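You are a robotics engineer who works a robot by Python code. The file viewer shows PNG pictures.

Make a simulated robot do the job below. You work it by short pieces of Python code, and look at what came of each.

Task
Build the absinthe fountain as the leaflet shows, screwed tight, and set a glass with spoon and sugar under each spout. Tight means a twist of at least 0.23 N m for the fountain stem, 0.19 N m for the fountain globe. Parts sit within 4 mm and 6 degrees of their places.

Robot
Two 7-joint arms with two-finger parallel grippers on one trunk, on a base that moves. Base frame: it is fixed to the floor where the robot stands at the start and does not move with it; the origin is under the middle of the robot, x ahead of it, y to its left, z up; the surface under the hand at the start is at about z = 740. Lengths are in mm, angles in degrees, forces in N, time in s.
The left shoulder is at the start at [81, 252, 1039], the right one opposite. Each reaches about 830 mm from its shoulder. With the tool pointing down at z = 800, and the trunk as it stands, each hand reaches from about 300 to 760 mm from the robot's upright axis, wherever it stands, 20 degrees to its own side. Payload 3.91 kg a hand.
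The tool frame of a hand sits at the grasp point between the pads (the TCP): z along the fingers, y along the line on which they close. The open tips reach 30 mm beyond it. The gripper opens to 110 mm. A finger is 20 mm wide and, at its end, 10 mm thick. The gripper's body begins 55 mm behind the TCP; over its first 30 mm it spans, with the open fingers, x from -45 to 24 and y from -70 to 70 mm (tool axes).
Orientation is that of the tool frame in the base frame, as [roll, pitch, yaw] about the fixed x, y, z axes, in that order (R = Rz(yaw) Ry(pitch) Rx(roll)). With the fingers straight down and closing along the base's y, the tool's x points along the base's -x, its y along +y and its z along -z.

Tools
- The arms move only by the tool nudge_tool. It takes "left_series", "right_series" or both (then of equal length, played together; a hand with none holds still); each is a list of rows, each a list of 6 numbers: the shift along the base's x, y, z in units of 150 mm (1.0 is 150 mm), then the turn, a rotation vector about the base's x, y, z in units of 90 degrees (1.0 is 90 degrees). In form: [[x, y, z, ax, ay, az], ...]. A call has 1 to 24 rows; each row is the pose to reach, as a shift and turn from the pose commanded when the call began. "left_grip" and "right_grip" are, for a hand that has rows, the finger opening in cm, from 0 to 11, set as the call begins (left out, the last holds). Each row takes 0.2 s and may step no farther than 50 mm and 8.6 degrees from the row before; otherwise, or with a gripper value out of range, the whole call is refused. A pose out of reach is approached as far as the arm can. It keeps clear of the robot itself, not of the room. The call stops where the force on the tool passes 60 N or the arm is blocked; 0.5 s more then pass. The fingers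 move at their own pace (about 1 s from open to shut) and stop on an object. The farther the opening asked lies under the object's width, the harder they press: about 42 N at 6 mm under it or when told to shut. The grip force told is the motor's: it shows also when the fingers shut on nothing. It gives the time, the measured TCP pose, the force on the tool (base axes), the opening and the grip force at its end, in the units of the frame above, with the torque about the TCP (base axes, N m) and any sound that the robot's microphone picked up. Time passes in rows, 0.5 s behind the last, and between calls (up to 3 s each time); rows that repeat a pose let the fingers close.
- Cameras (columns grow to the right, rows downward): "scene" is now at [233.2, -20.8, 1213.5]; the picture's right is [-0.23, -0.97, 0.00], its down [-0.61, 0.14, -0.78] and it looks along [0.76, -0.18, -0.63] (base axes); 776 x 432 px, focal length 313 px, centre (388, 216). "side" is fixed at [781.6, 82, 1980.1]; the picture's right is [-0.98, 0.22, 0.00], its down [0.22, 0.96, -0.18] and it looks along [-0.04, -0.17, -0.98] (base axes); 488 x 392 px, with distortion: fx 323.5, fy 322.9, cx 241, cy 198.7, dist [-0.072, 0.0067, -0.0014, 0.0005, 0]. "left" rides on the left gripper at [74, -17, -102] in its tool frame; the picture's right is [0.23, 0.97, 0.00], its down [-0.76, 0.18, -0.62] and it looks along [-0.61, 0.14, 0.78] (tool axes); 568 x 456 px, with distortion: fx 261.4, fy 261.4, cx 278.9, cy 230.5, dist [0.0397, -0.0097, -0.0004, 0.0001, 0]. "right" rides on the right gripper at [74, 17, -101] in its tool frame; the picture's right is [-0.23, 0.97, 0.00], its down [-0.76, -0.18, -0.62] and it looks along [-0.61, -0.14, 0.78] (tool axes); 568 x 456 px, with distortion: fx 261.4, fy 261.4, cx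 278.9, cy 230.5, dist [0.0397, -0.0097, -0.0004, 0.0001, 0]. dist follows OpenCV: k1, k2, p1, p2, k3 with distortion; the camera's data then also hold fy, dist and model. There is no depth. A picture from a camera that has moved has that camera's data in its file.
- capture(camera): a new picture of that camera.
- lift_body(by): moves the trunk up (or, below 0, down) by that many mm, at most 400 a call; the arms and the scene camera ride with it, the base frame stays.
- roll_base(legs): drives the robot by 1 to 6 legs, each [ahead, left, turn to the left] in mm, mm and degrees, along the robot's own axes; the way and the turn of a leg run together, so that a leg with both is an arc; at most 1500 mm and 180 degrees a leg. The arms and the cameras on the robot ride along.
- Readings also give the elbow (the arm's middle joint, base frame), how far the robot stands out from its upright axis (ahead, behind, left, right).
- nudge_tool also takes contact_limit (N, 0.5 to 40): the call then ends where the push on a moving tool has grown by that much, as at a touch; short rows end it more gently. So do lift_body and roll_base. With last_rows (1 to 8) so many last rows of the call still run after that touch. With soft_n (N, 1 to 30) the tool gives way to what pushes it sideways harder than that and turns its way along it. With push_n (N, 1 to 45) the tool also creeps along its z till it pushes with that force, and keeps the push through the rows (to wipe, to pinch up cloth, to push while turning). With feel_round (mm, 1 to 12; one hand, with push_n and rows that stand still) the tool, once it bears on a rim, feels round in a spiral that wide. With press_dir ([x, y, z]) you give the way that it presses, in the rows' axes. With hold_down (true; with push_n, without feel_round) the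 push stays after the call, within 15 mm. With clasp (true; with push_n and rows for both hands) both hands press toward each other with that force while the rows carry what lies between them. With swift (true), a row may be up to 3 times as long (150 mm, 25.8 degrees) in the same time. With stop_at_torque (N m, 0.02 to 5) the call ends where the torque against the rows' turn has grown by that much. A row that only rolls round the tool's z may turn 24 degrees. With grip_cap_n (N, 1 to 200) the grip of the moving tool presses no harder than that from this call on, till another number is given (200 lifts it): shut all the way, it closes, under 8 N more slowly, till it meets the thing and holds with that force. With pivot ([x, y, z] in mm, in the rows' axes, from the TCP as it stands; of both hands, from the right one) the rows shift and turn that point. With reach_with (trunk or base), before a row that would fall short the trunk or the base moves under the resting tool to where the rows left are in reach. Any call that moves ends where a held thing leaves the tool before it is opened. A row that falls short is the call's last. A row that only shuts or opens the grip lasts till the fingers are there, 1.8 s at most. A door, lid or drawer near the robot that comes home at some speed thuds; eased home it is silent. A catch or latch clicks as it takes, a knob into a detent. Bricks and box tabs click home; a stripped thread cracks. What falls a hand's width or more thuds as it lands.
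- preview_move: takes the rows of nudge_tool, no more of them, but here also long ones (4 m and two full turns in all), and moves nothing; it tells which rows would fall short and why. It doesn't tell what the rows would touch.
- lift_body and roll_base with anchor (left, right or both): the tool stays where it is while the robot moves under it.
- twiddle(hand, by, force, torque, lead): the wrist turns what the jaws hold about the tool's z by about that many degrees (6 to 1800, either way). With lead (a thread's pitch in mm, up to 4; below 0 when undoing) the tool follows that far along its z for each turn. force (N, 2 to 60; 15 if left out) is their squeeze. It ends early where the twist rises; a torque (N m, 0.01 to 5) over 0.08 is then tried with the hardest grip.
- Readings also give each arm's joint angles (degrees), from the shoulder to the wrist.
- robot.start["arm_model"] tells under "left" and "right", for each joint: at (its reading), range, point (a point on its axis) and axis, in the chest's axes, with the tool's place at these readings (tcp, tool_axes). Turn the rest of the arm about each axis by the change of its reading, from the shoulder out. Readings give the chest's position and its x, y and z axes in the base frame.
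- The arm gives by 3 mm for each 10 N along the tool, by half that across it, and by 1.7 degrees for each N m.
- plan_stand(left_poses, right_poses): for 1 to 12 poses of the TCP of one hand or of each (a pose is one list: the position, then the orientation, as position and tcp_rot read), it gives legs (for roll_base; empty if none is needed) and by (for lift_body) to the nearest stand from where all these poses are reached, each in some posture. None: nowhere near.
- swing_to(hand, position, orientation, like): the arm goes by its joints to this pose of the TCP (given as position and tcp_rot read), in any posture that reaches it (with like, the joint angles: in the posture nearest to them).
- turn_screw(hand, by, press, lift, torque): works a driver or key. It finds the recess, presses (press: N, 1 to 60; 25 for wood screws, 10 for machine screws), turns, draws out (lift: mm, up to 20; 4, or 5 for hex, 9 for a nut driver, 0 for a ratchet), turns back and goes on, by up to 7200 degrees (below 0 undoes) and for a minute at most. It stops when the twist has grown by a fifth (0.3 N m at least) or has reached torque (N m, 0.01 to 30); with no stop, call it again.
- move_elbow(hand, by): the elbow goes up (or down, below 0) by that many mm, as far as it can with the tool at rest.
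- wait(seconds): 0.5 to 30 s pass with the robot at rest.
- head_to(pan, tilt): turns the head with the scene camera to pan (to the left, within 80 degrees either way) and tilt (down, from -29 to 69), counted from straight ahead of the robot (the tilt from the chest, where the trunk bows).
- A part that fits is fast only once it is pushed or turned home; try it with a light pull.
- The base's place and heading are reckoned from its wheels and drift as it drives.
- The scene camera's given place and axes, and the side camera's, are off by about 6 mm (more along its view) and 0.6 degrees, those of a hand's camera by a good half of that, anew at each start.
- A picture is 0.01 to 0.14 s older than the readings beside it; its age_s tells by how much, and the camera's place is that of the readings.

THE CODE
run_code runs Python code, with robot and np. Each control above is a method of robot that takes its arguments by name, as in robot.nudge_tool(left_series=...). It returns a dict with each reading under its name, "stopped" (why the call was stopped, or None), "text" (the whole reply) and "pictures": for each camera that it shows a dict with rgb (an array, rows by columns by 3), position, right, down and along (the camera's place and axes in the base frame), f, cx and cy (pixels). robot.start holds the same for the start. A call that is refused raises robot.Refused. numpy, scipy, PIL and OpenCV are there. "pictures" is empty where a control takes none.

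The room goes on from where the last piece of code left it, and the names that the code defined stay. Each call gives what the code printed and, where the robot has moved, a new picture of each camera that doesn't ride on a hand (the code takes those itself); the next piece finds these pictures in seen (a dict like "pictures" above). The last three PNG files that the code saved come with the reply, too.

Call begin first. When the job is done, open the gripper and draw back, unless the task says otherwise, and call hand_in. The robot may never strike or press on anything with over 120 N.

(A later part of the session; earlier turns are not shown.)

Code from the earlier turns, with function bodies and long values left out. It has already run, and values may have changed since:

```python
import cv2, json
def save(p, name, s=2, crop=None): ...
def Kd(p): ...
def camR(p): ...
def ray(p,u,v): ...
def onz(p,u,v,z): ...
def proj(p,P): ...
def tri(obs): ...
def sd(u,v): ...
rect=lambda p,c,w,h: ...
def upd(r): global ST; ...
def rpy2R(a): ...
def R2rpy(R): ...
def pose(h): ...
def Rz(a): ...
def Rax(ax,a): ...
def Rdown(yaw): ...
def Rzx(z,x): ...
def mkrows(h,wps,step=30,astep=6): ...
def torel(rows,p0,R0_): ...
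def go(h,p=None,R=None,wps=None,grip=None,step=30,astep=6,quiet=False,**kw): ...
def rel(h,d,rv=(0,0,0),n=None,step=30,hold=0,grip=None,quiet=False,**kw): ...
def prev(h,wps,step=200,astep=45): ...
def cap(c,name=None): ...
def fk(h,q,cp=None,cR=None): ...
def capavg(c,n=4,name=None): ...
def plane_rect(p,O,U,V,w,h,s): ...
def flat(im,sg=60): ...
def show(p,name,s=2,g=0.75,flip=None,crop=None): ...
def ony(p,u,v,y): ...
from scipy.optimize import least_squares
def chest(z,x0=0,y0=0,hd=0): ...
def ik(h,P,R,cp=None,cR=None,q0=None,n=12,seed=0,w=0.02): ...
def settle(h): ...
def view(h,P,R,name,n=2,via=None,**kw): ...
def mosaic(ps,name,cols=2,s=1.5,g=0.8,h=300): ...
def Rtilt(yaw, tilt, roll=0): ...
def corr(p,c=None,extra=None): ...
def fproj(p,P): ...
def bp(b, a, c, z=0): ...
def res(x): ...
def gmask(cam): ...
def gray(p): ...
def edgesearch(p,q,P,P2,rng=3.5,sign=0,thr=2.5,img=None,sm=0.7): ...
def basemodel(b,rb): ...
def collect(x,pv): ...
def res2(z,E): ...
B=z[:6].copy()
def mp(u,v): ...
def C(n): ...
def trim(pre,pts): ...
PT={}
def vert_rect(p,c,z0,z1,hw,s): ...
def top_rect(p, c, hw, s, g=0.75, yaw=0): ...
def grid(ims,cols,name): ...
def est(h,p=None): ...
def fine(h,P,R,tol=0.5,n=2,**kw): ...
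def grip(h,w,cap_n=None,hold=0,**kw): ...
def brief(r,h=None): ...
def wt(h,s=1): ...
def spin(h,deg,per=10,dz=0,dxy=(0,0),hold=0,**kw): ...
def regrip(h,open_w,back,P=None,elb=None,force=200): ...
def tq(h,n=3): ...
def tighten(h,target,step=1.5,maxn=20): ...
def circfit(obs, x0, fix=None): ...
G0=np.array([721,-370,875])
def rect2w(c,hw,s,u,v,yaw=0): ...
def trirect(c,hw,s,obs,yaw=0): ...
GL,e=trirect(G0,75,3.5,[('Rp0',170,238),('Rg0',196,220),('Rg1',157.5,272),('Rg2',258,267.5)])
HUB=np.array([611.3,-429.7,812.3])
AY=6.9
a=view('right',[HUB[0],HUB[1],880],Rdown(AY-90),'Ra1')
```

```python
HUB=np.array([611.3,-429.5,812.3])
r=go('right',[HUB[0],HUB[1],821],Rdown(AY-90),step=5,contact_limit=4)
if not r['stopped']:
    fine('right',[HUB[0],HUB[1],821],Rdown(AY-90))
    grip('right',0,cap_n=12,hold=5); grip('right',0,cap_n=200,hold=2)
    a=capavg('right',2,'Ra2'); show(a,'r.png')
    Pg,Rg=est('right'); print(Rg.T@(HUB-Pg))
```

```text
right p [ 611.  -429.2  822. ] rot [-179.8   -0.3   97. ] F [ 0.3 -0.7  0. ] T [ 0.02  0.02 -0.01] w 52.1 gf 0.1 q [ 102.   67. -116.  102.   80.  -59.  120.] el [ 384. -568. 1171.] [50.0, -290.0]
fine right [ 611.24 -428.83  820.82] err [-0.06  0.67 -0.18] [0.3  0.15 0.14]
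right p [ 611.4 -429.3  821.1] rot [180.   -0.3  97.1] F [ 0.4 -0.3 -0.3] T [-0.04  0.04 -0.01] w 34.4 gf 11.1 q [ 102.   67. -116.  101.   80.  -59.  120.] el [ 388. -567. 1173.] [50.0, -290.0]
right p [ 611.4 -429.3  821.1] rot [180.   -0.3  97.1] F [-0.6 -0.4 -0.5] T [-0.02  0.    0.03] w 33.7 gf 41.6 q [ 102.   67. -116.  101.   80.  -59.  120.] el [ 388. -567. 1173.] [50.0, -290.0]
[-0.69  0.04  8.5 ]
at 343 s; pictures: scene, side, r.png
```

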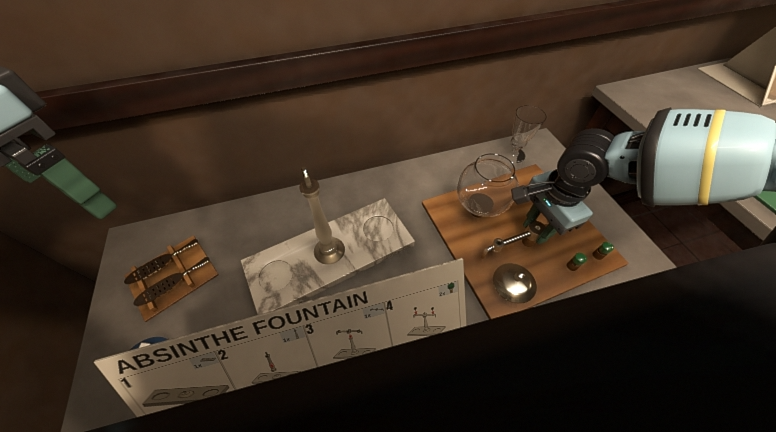

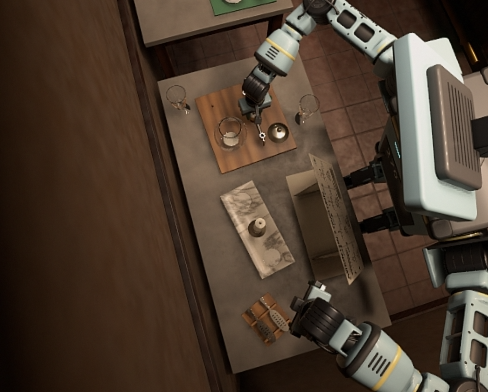

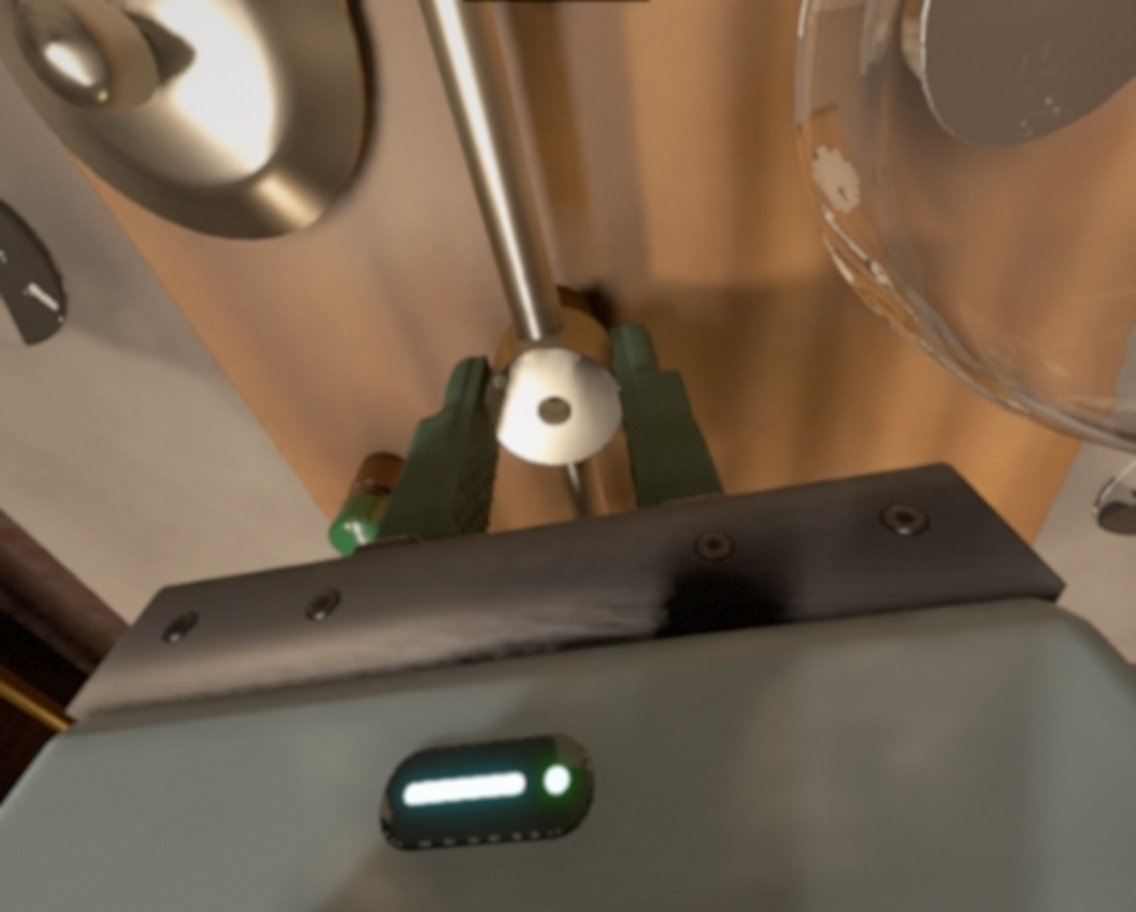

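```python
rel('right',[0,0,40],step=5,contact_limit=8); wt('right',1)
rel('right',[0,0,240],step=25)
PIN=np.array([698.1,2.7,1015]); BY=B[3]
go('right',wps=[([680,-200,1105],Rdown(BY-90)),([PIN[0],PIN[1],1100],Rdown(BY-90))],step=25)
Ph=PIN+[0,0,26+8.5+8]+Rdown(BY-90)@np.array([.7,0,0])
go('right',Ph,Rdown(BY-90),step=12); fine('right',Ph,Rdown(BY-90))
a=capavg('right',2,'Ra3'); show(a,'r.png')
prev('left',[([720,230,1060],Rtilt(-110,30)),([760,170,1010],Rtilt(-120,50))],step=100,astep=30)
```

```text
right p [ 611.7 -430.2  860.8] rot [-179.9   -0.3   97. ] F [-1.  -0.5 -3.1] T [0.   0.03 0.02] w 33.7 gf 41.5 q [ 106.   70. -113.  105.   82.  -65.  120.] el [ 372. -575. 1185.] [50.0, -290.0]
right p [ 612.1 -430.1  860.6] rot [-179.9   -0.3   97.1] F [ 0.4 -0.3 -2.8] T [-0.01 -0.04  0.02] w 33.7 gf 41.8 q [ 106.   70. -113.  105.   82.  -65.  120.] el [ 372. -575. 1185.]
right p [ 612.  -430.6 1100.7] rot [-179.9   -0.3   97.1] F [ 0.1 -0.1 -3.4] T [-0.04  0.03 -0.03] w 33.7 gf 41.3 q [ 132.   74. -101.  110.  100.  -98.  118.] el [ 344. -582. 1243.] [50.0, -290.0]
right p [ 697.6    4.  1100.2] rot [179.9   0.1 104. ] F [ 0.9  0.4 -2.8] T [ 0.   -0.03  0.01] w 33.7 gf 41.7 q [123.   6. -96.  75. 105. -90. 145.] el [ 557. -273. 1283.] [30.0, -310.0]
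right p [ 698.2    2.5 1057.4] rot [179.9   0.  104. ] F [ 0.1 -0.2 -3.2] T [-0.02  0.03 -0.01] w 33.7 gf 41.5 q [119.   6. -98.  76. 102. -86. 146.] el [ 562. -273. 1263.] [30.0, -310.0]
fine right [ 697.94    3.61 1057.75] err [0.01 0.23 0.25] [-0.06 -0.08 -0.06]
every row is in reach
at 354 s; pictures: scene, side, r.png
```

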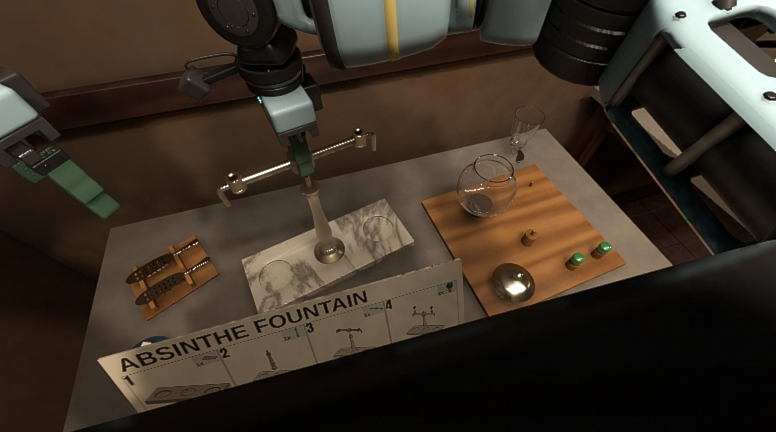

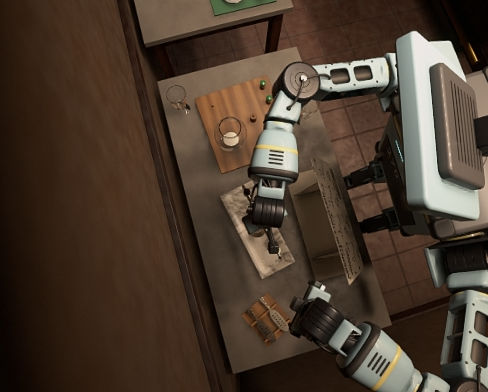

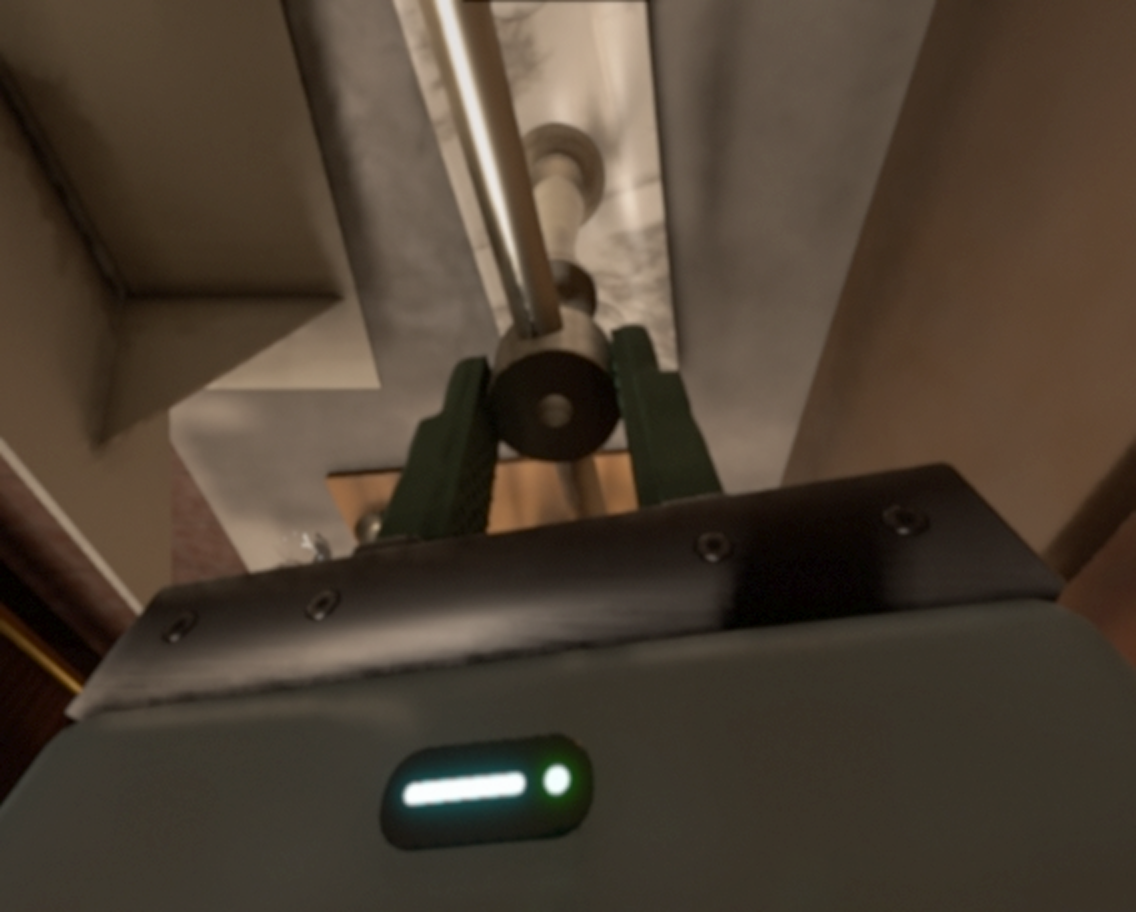

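```python
a=view('left',[780,185,1050],Rtilt(-118,62),'La3',via=[([740,260,1090],Rtilt(-110,30))])
c=capavg('scene',3,'Sa3')
grid([vert_rect(C(n),PIN,960,1060,35,7) for n in ['La3','Sa3','Ra3']],3,'m.png'); show(a,'l.png')
```

```text
left p [ 780.4  185.2 1047. ] rot [-179.9   62.    62.5] F [-0.6 -0.4  0.3] T [ 0.02 -0.02  0.01] w 110.0 gf 0.0 q [ 102.   22.  -88.   28.  146. -107. -106.] el [ 552.  331. 1170.] [70.0, -280.0]
at 358 s; pictures: scene, side, m.png, l.png
```

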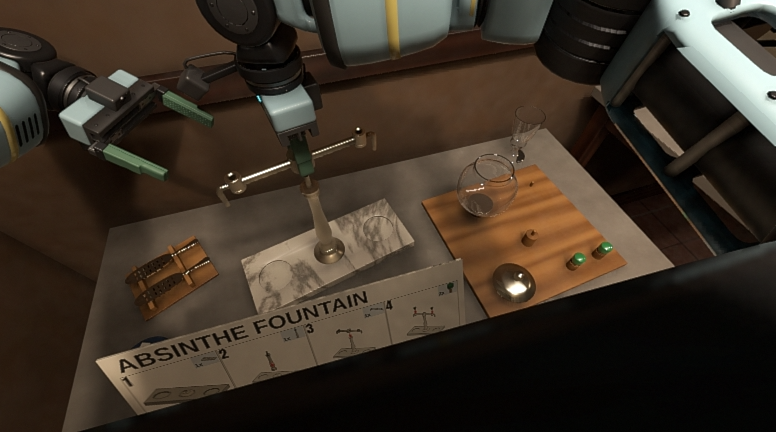

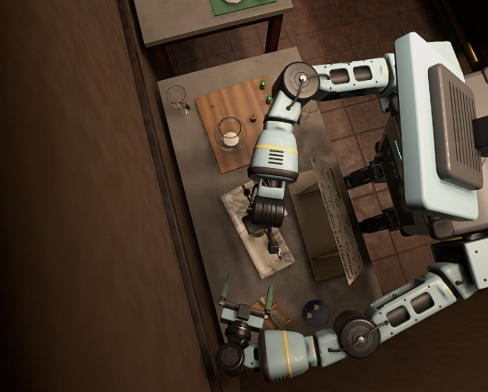

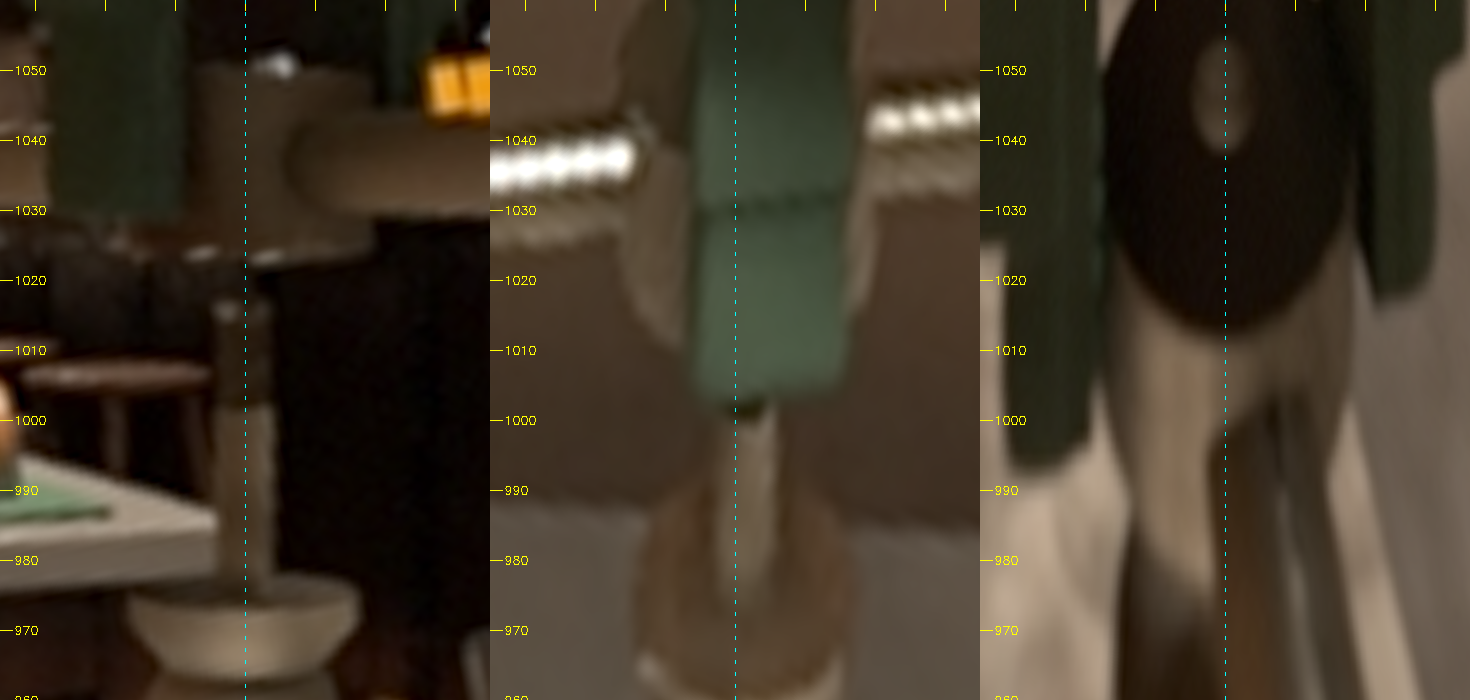

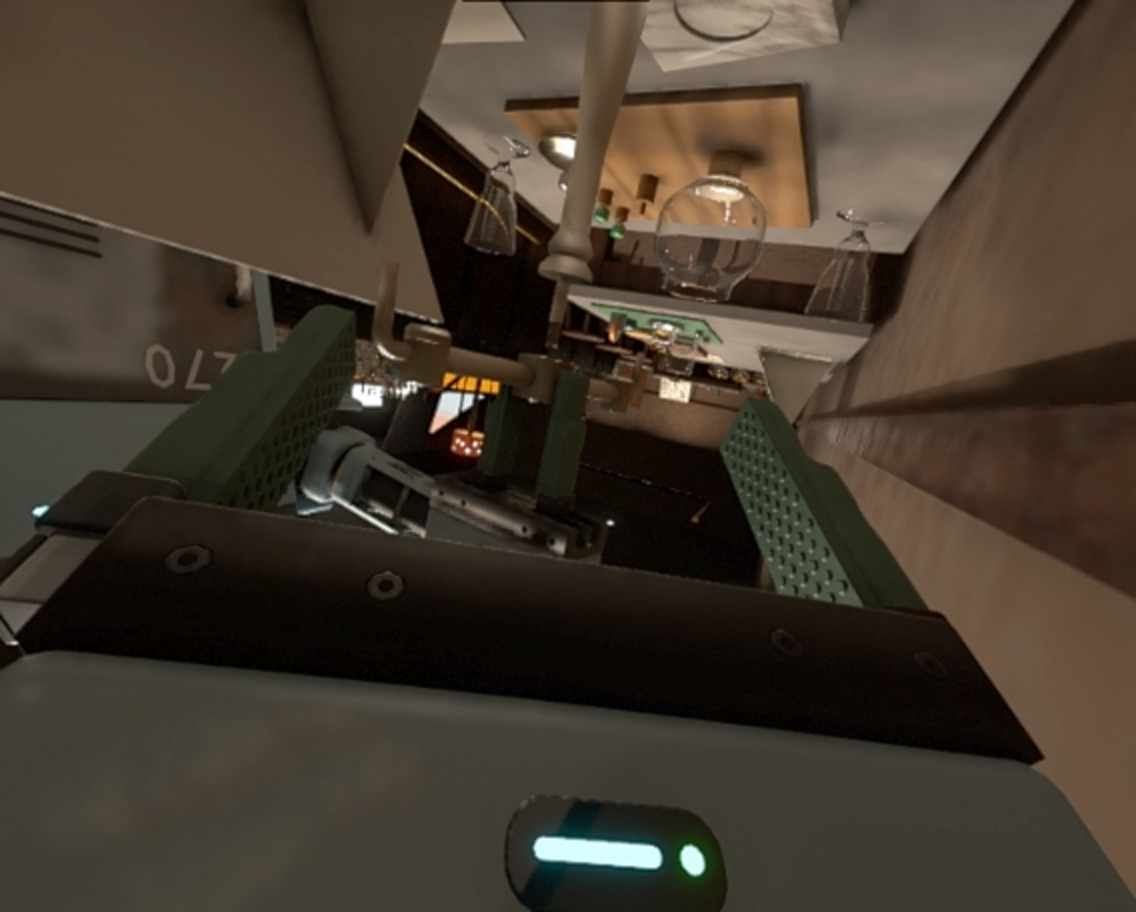

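```python
rel('right',[.7,-.3,-4],n=2,hold=1)
a=capavg('left',2,'La4')
r=rel('right',[0,0,-24],n=24,contact_limit=4)
b=capavg('left',2,'La5')
grid([vert_rect(C(n),PIN,960,1060,35,7) for n in ['La4','La5']],2,'m.png')
```

```text
right p [ 699.6    1.7 1053.3] rot [179.8   0.1 104. ] F [ 0.  -0.5 -2.9] T [0. 0. 0.] w 33.7 gf 41.8 q [ 120.    6. -100.   77.  103.  -85.  146.] el [ 562. -274. 1266.] [30.0, -310.0]
right p [ 698.5    2.5 1028.2] rot [179.9   0.  104. ] F [-1.5 -0.3 -2.1] T [-0.01  0.   -0.02] w 33.7 gf 41.7 q [ 118.    6. -100.   77.  101.  -83.  146.] el [ 566. -272. 1255.] [30.0, -310.0]
at 364 s; pictures: scene, side, m.png
```

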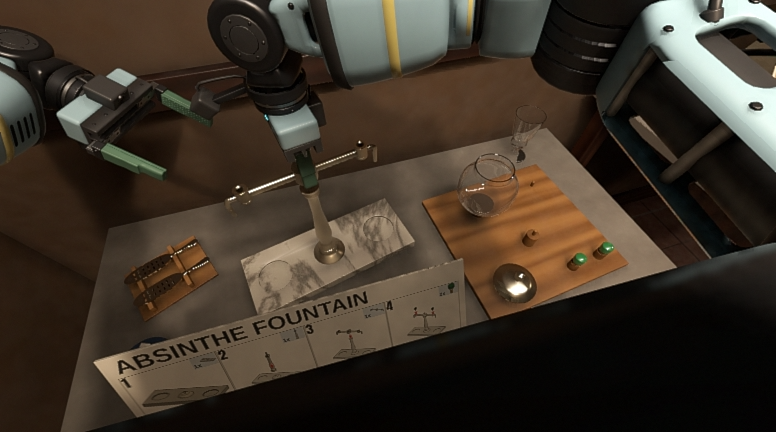

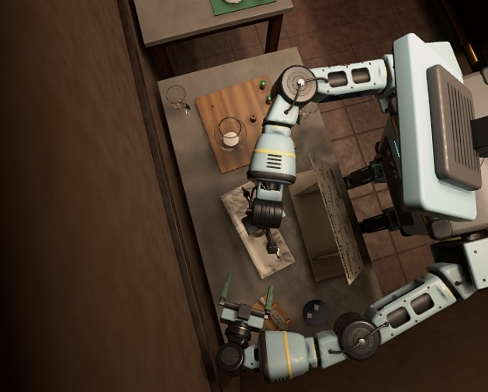

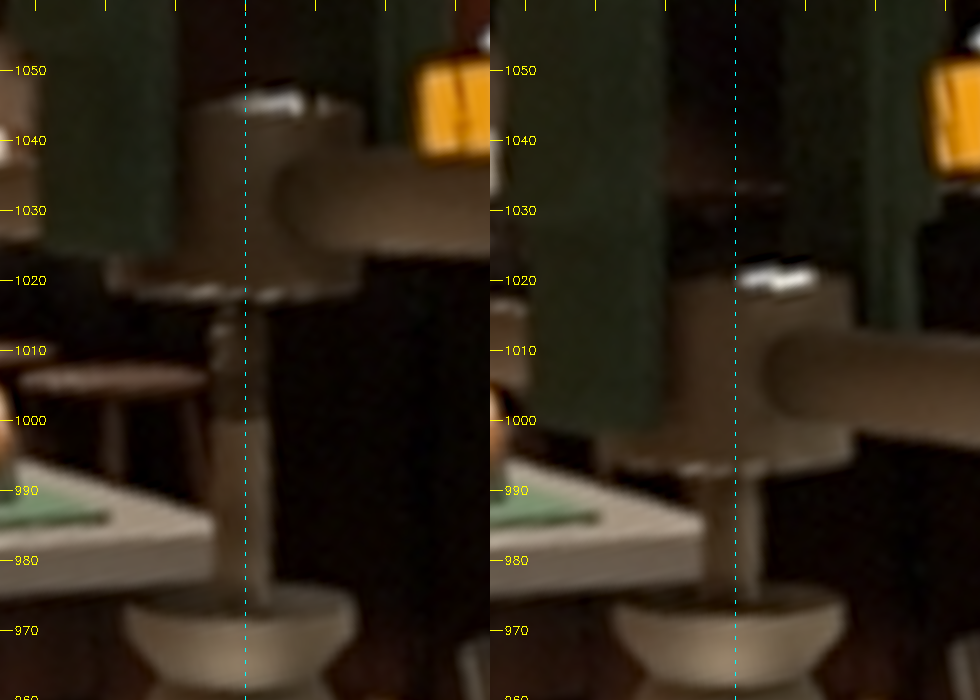

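```python
r=rel('right',[-.2,0,-24],n=24,contact_limit=6)
wt('right',1)
b=capavg('left',2,'La6')
grid([vert_rect(C(n),PIN,960,1060,35,7) for n in ['La5','La6']],2,'m.png')
```

```text
right p [ 697.8    1.7 1009. ] rot [179.9   0.  104. ] F [-1.4  0.  -2.6] T [ 0.02  0.02 -0.01] w 33.7 gf 41.4 q [ 116.    6. -101.   77.   99.  -82.  146.] el [ 567. -272. 1237.] [40.0, -310.0]
STOPPED stopped in row 24 (right hand): the force on the tool changed by as much as was asked; the commanded pose now lies on the row's line, as far along as the tool got
  >> ["stopped in row 24 (right hand): the force on the tool changed by as much as was asked; the commanded pose now lies on the row's line, as far along as the tool got"]
right p [ 697.8    1.8 1009. ] rot [179.9   0.  104. ] F [-0.6  0.2 -2.2] T [0.01 0.02 0.01] w 33.7 gf 41.4 q [ 116.    6. -101.   77.   99.  -82.  146.] el [ 567. -272. 1237.]
at 370 s; pictures: scene, side, m.png
```

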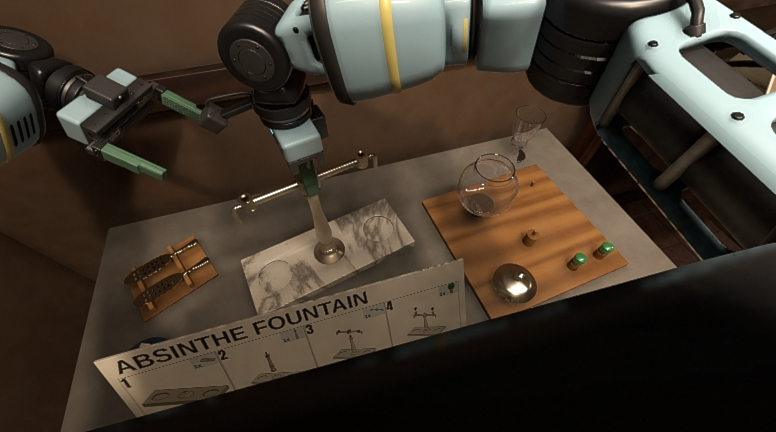

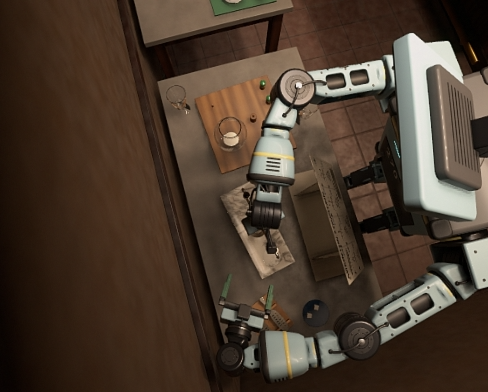

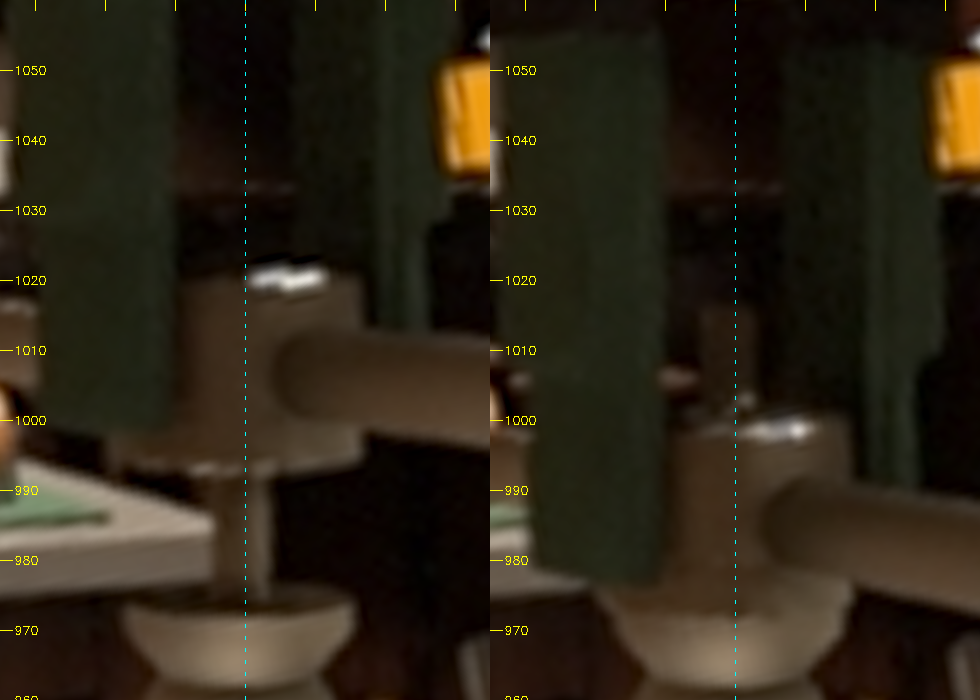

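```python
grip('right',55,hold=3)
rel('right',[0,0,75],step=12)
a=view('right',[720,0,1100],Rdown(BY),'Ra7')
b=view('right',[725,-60,1085],Rdown(BY+80),'Ra8')
AT=np.array([698.1,2.7,1000])
grid([top_rect(C(n),AT,(130,25),6,yaw=BY) for n in ['Ra7','Ra8']]+[top_rect(C('Ra7'),B[:3],(195,80),4,yaw=BY)],1,'m.png')
```

```text
right p [ 697.8    1.9 1008.9] rot [179.9   0.  104. ] F [-0.4 -0.3  0.6] T [-0.01  0.    0.  ] w 55.1 gf 0.2 q [ 116.    6. -101.   77.   99.  -82.  146.] el [ 567. -272. 1237.] [40.0, -310.0]
right p [ 699.2    1.6 1082.7] rot [179.9   0.  104. ] F [-0.4  1.   0.3] T [ 0.04 -0.03 -0.01] w 55.1 gf 0.1 q [122.   6. -96.  76. 103. -89. 145.] el [ 560. -273. 1277.] [30.0, -310.0]
right p [ 718.3    0.2 1101.4] rot [ 179.9    0.1 -165.8] F [-0.2  0.1 -0.1] T [ 0.03 -0.02 -0.02] w 55.1 gf 0.1 q [119.   4. -90.  69. 100. -94.  51.] el [ 564. -264. 1264.] [120.0, -220.0]
right p [ 726.6  -60.5 1084.7] rot [-179.8    0.3  -85.7] F [-0.1  0.6  0.9] T [-0.01  0.    0.  ] w 55.1 gf 0.0 q [116.  14. -88.  77.  96. -95. -31.] el [ 562. -322. 1246.] [200.0, -140.0]
at 380 s; pictures: scene, side, m.png
```

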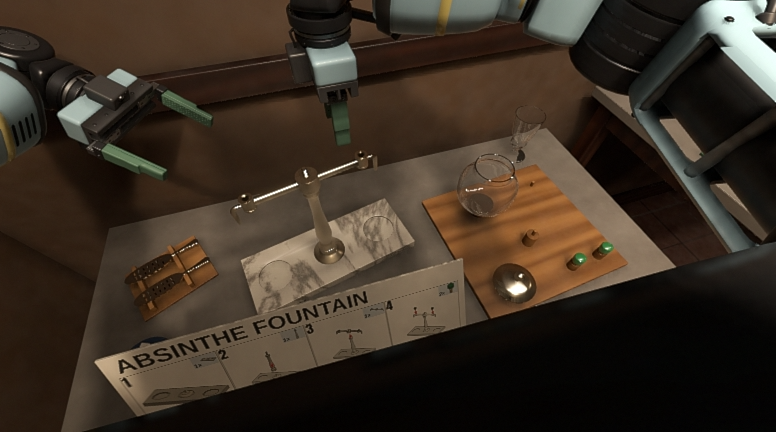

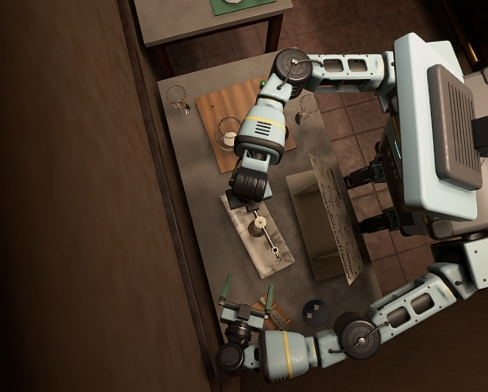

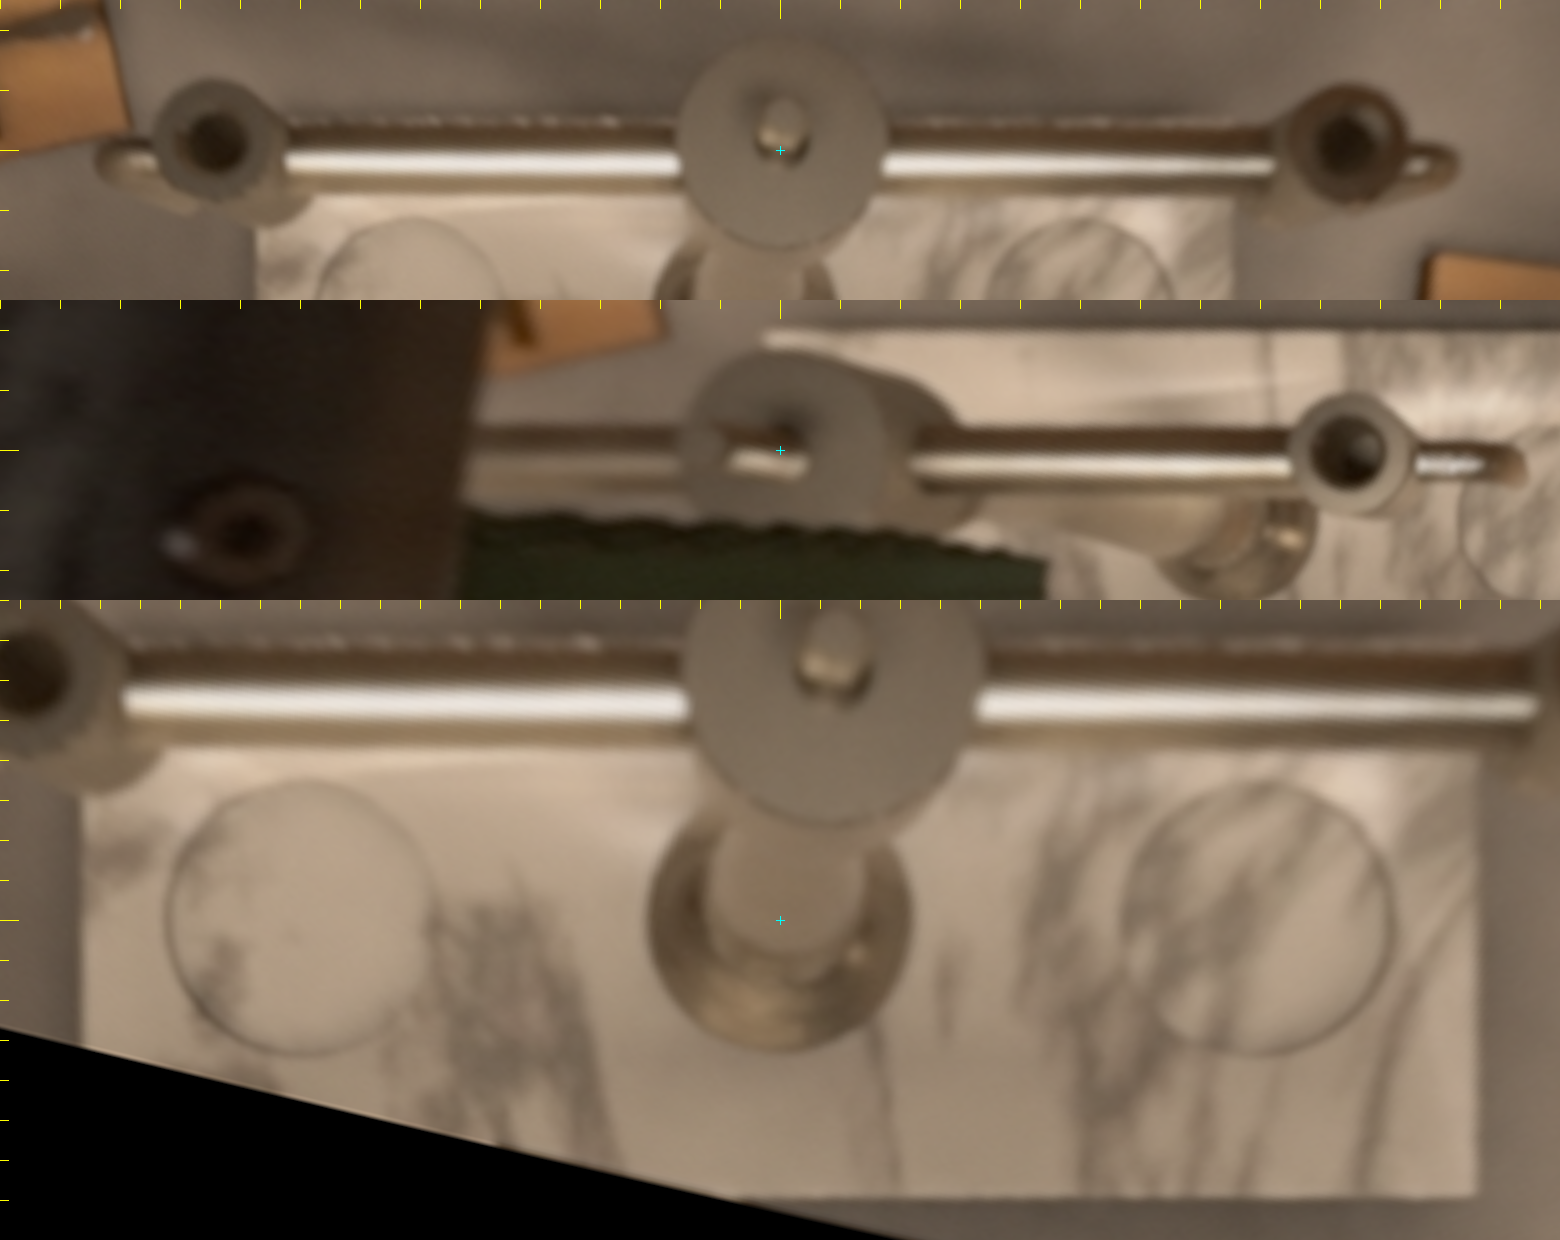

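```python
go('left',wps=[([740,260,1090],Rtilt(-110,30)),([660,320,1110],Rdown(-40))],step=35,astep=7)
go('right',wps=[([640,-350,1080],Rdown(30)),([600,-520,1000],Rdown(-10))],step=35,astep=7,grip=70)
a=view('right',[560,-525,880],Rdown(0),'Rk0')
b=view('right',[545,-600,835],Rtilt(95,30),'Rk1',via=[([545,-600,900],Rdown(95))])
c=view('right',[545,-560,870],Rdown(95),'Rk2')
grid([vert_rect(C(n),PT[k],740,820,25,8) for k in ['k1','k2'] for n in ['Rk1','Rk2','Rk0','La3']],4,'m.png'); show(b,'r.png')
```

```text
left p [ 659.8  319.8 1111.2] rot [179.5   0.2 140.1] F [-0.7  0.3  0.8] T [ 0.02 -0.01  0.01] w 110.0 gf 0.0 q [ 138.   59. -111.  104.  105.  -91.    2.] el [ 410.  505. 1286.] [170.0, -170.0]
right p [ 600.7 -518.7  999.8] rot [-179.9    0.   169.9] F [-0.6 -0.6 -0.8] T [ 0.03 -0.01  0.04] w 70.0 gf 0.1 q [113.  84. -96. 104.  90. -88.  30.] el [ 298. -597. 1203.] [140.0, -200.0]
right p [ 559.2 -527.8  879.5] rot [-179.9   -0.3  179.7] F [ 0.  -0.3  0.1] T [ 0.02 -0.02 -0.02] w 70.0 gf 0.1 q [  99.   86. -102.  106.   83.  -69.   21.] el [ 284. -598. 1185.] [150.0, -190.0]
right p [ 544.4 -597.9  835.7] rot [-179.8   30.1  -84.4] F [ 0.2 -0.2 -0.3] T [-0.01  0.02 -0.04] w 70.0 gf 0.1 q [  91.   80. -109.   67.  133.  -70. -126.] el [ 315. -591. 1170.] [300.0, -40.0]
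right p [ 545.9 -560.2  870.8] rot [-179.8    0.   -85. ] F [0.  0.2 0.3] T [ 0.01  0.01 -0.01] w 70.0 gf 0.0 q [  99.   89. -105.  102.   84.  -65.  -80.] el [ 267. -603. 1191.] [250.0, -90.0]
at 395 s; pictures: scene, side, m.png, r.png
```

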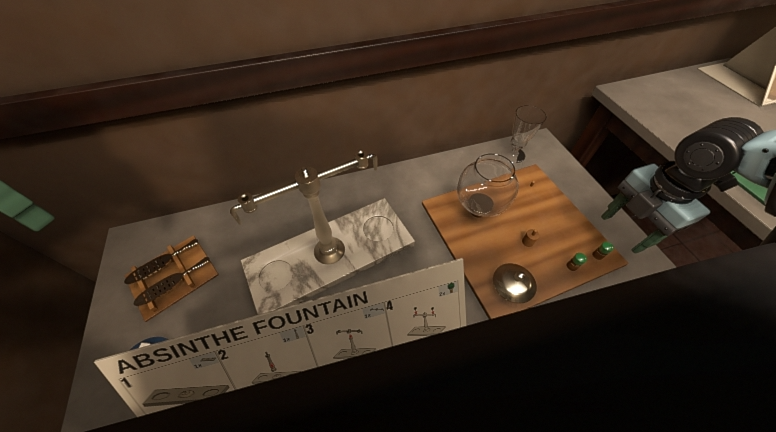

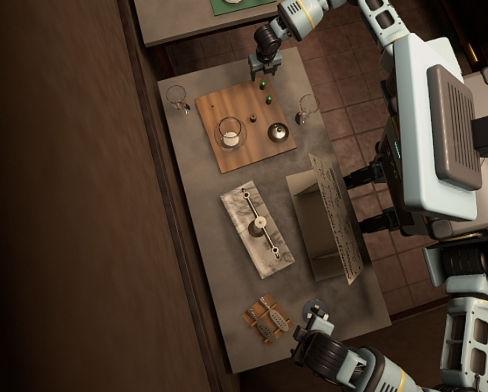

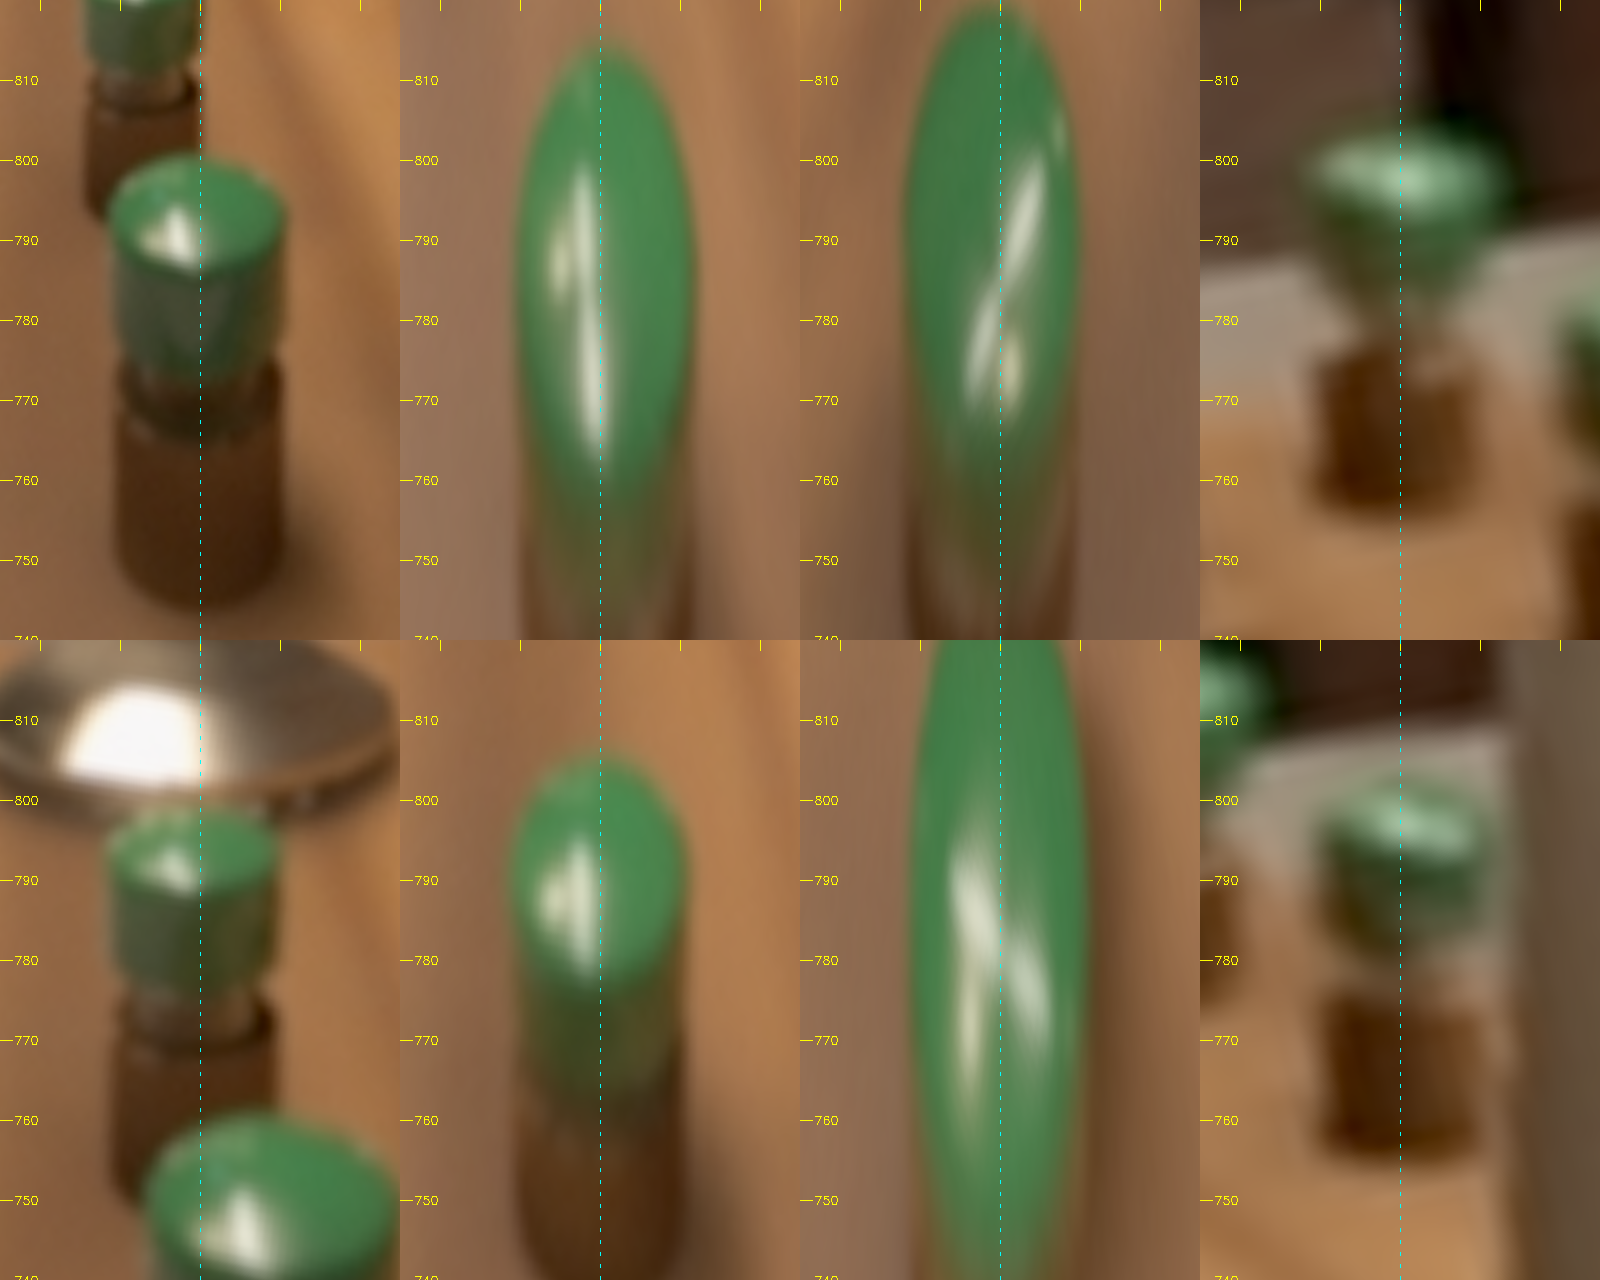

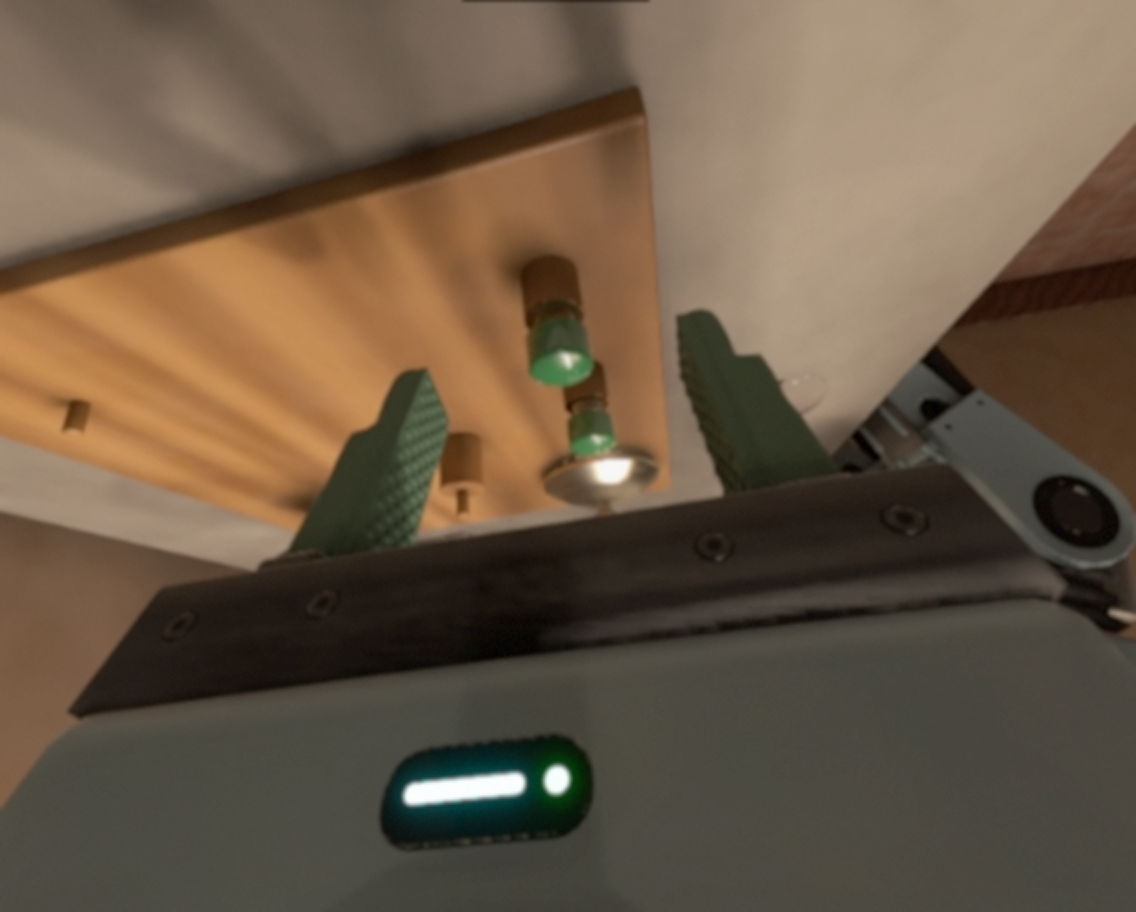

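```python
def pick_key(P,yaw):
    Pg=[P[0],P[1],807]
    go('right',wps=[([P[0],P[1],860],Rdown(yaw)),([P[0],P[1],835],None)],grip=42,step=20)
    r=go('right',Pg,Rdown(yaw),step=5,contact_limit=4)
    assert not r['stopped']
    fine('right',Pg,Rdown(yaw))
    grip('right',0,cap_n=10,hold=5); grip('right',0,cap_n=25,hold=2)
    a=capavg('right',2); Pq,Rq=est('right'); off=Rq.T@(np.array([P[0],P[1],772])-Pq); print(off)
    r=rel('right',[0,0,32],step=3,contact_limit=8); assert not r['stopped']
    wt('right',1); b=capavg('right',2)
    grid([cv2.resize(q['rgb'][130:260,210:350],None,fx=5,fy=5,interpolation=cv2.INTER_CUBIC) for q in(a,b)],2,'m.png')
    return off
K1=np.array([541.3,-558.6]);K2=np.array([533.2,-489.9])
koff=pick_key(K1,95)
```

```text
right p [ 540.9 -559.2  834.1] rot [179.9  -0.1 -84.9] F [-0.1  0.4  0.2] T [0.01 0.   0.01] w 41.7 gf 0.1 q [  95.   87. -107.  100.   83.  -60.  -79.] el [ 280. -603. 1186.] [250.0, -90.0]
right p [ 541.6 -557.3  807.5] rot [179.9  -0.1 -84.9] F [ 0.2  1.4 -0.7] T [0.02 0.02 0.01] w 41.7 gf 0.1 q [  92.   84. -109.   97.   82.  -55.  -79.] el [ 295. -599. 1180.] [250.0, -90.0]
fine right [ 540.08 -558.08  805.9 ] err [-1.22  0.52 -1.1 ] [ 0.27 -0.13  0.09]
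right p [ 540.4 -557.5  806.2] rot [-179.7    0.3  -84.8] F [ 0.4 -0.3  0.9] T [-0.01 -0.01 -0.01] w 21.6 gf 10.1 q [  92.   84. -109.   97.   83.  -55.  -79.] el [ 293. -598. 1178.] [250.0, -90.0]
right p [ 540.4 -557.5  806.2] rot [-179.8    0.3  -84.8] F [0.4 0.2 0.5] T [-0.03 -0.01 -0.03] w 21.2 gf 23.1 q [  92.   84. -109.   97.   83.  -55.  -79.] el [ 293. -598. 1178.] [250.0, -90.0]
[ 0.81 -0.67 34.1 ]
right p [ 540.8 -557.   839.6] rot [-179.7    0.3  -84.8] F [-0.3  0.1 -0.4] T [-0.04 -0.01  0.05] w 21.2 gf 23.1 q [  94.   87. -106.  101.   83.  -60.  -80.] el [ 276. -598. 1185.] [250.0, -90.0]
right p [ 540.8 -557.1  839.4] rot [-179.8    0.3  -84.8] F [-0.4  0.4 -0.4] T [-0.02  0.   -0.03] w 21.2 gf 23.3 q [  94.   87. -106.  101.   83.  -60.  -80.] el [ 276. -598. 1185.]
at 406 s; pictures: scene, side, m.png
```

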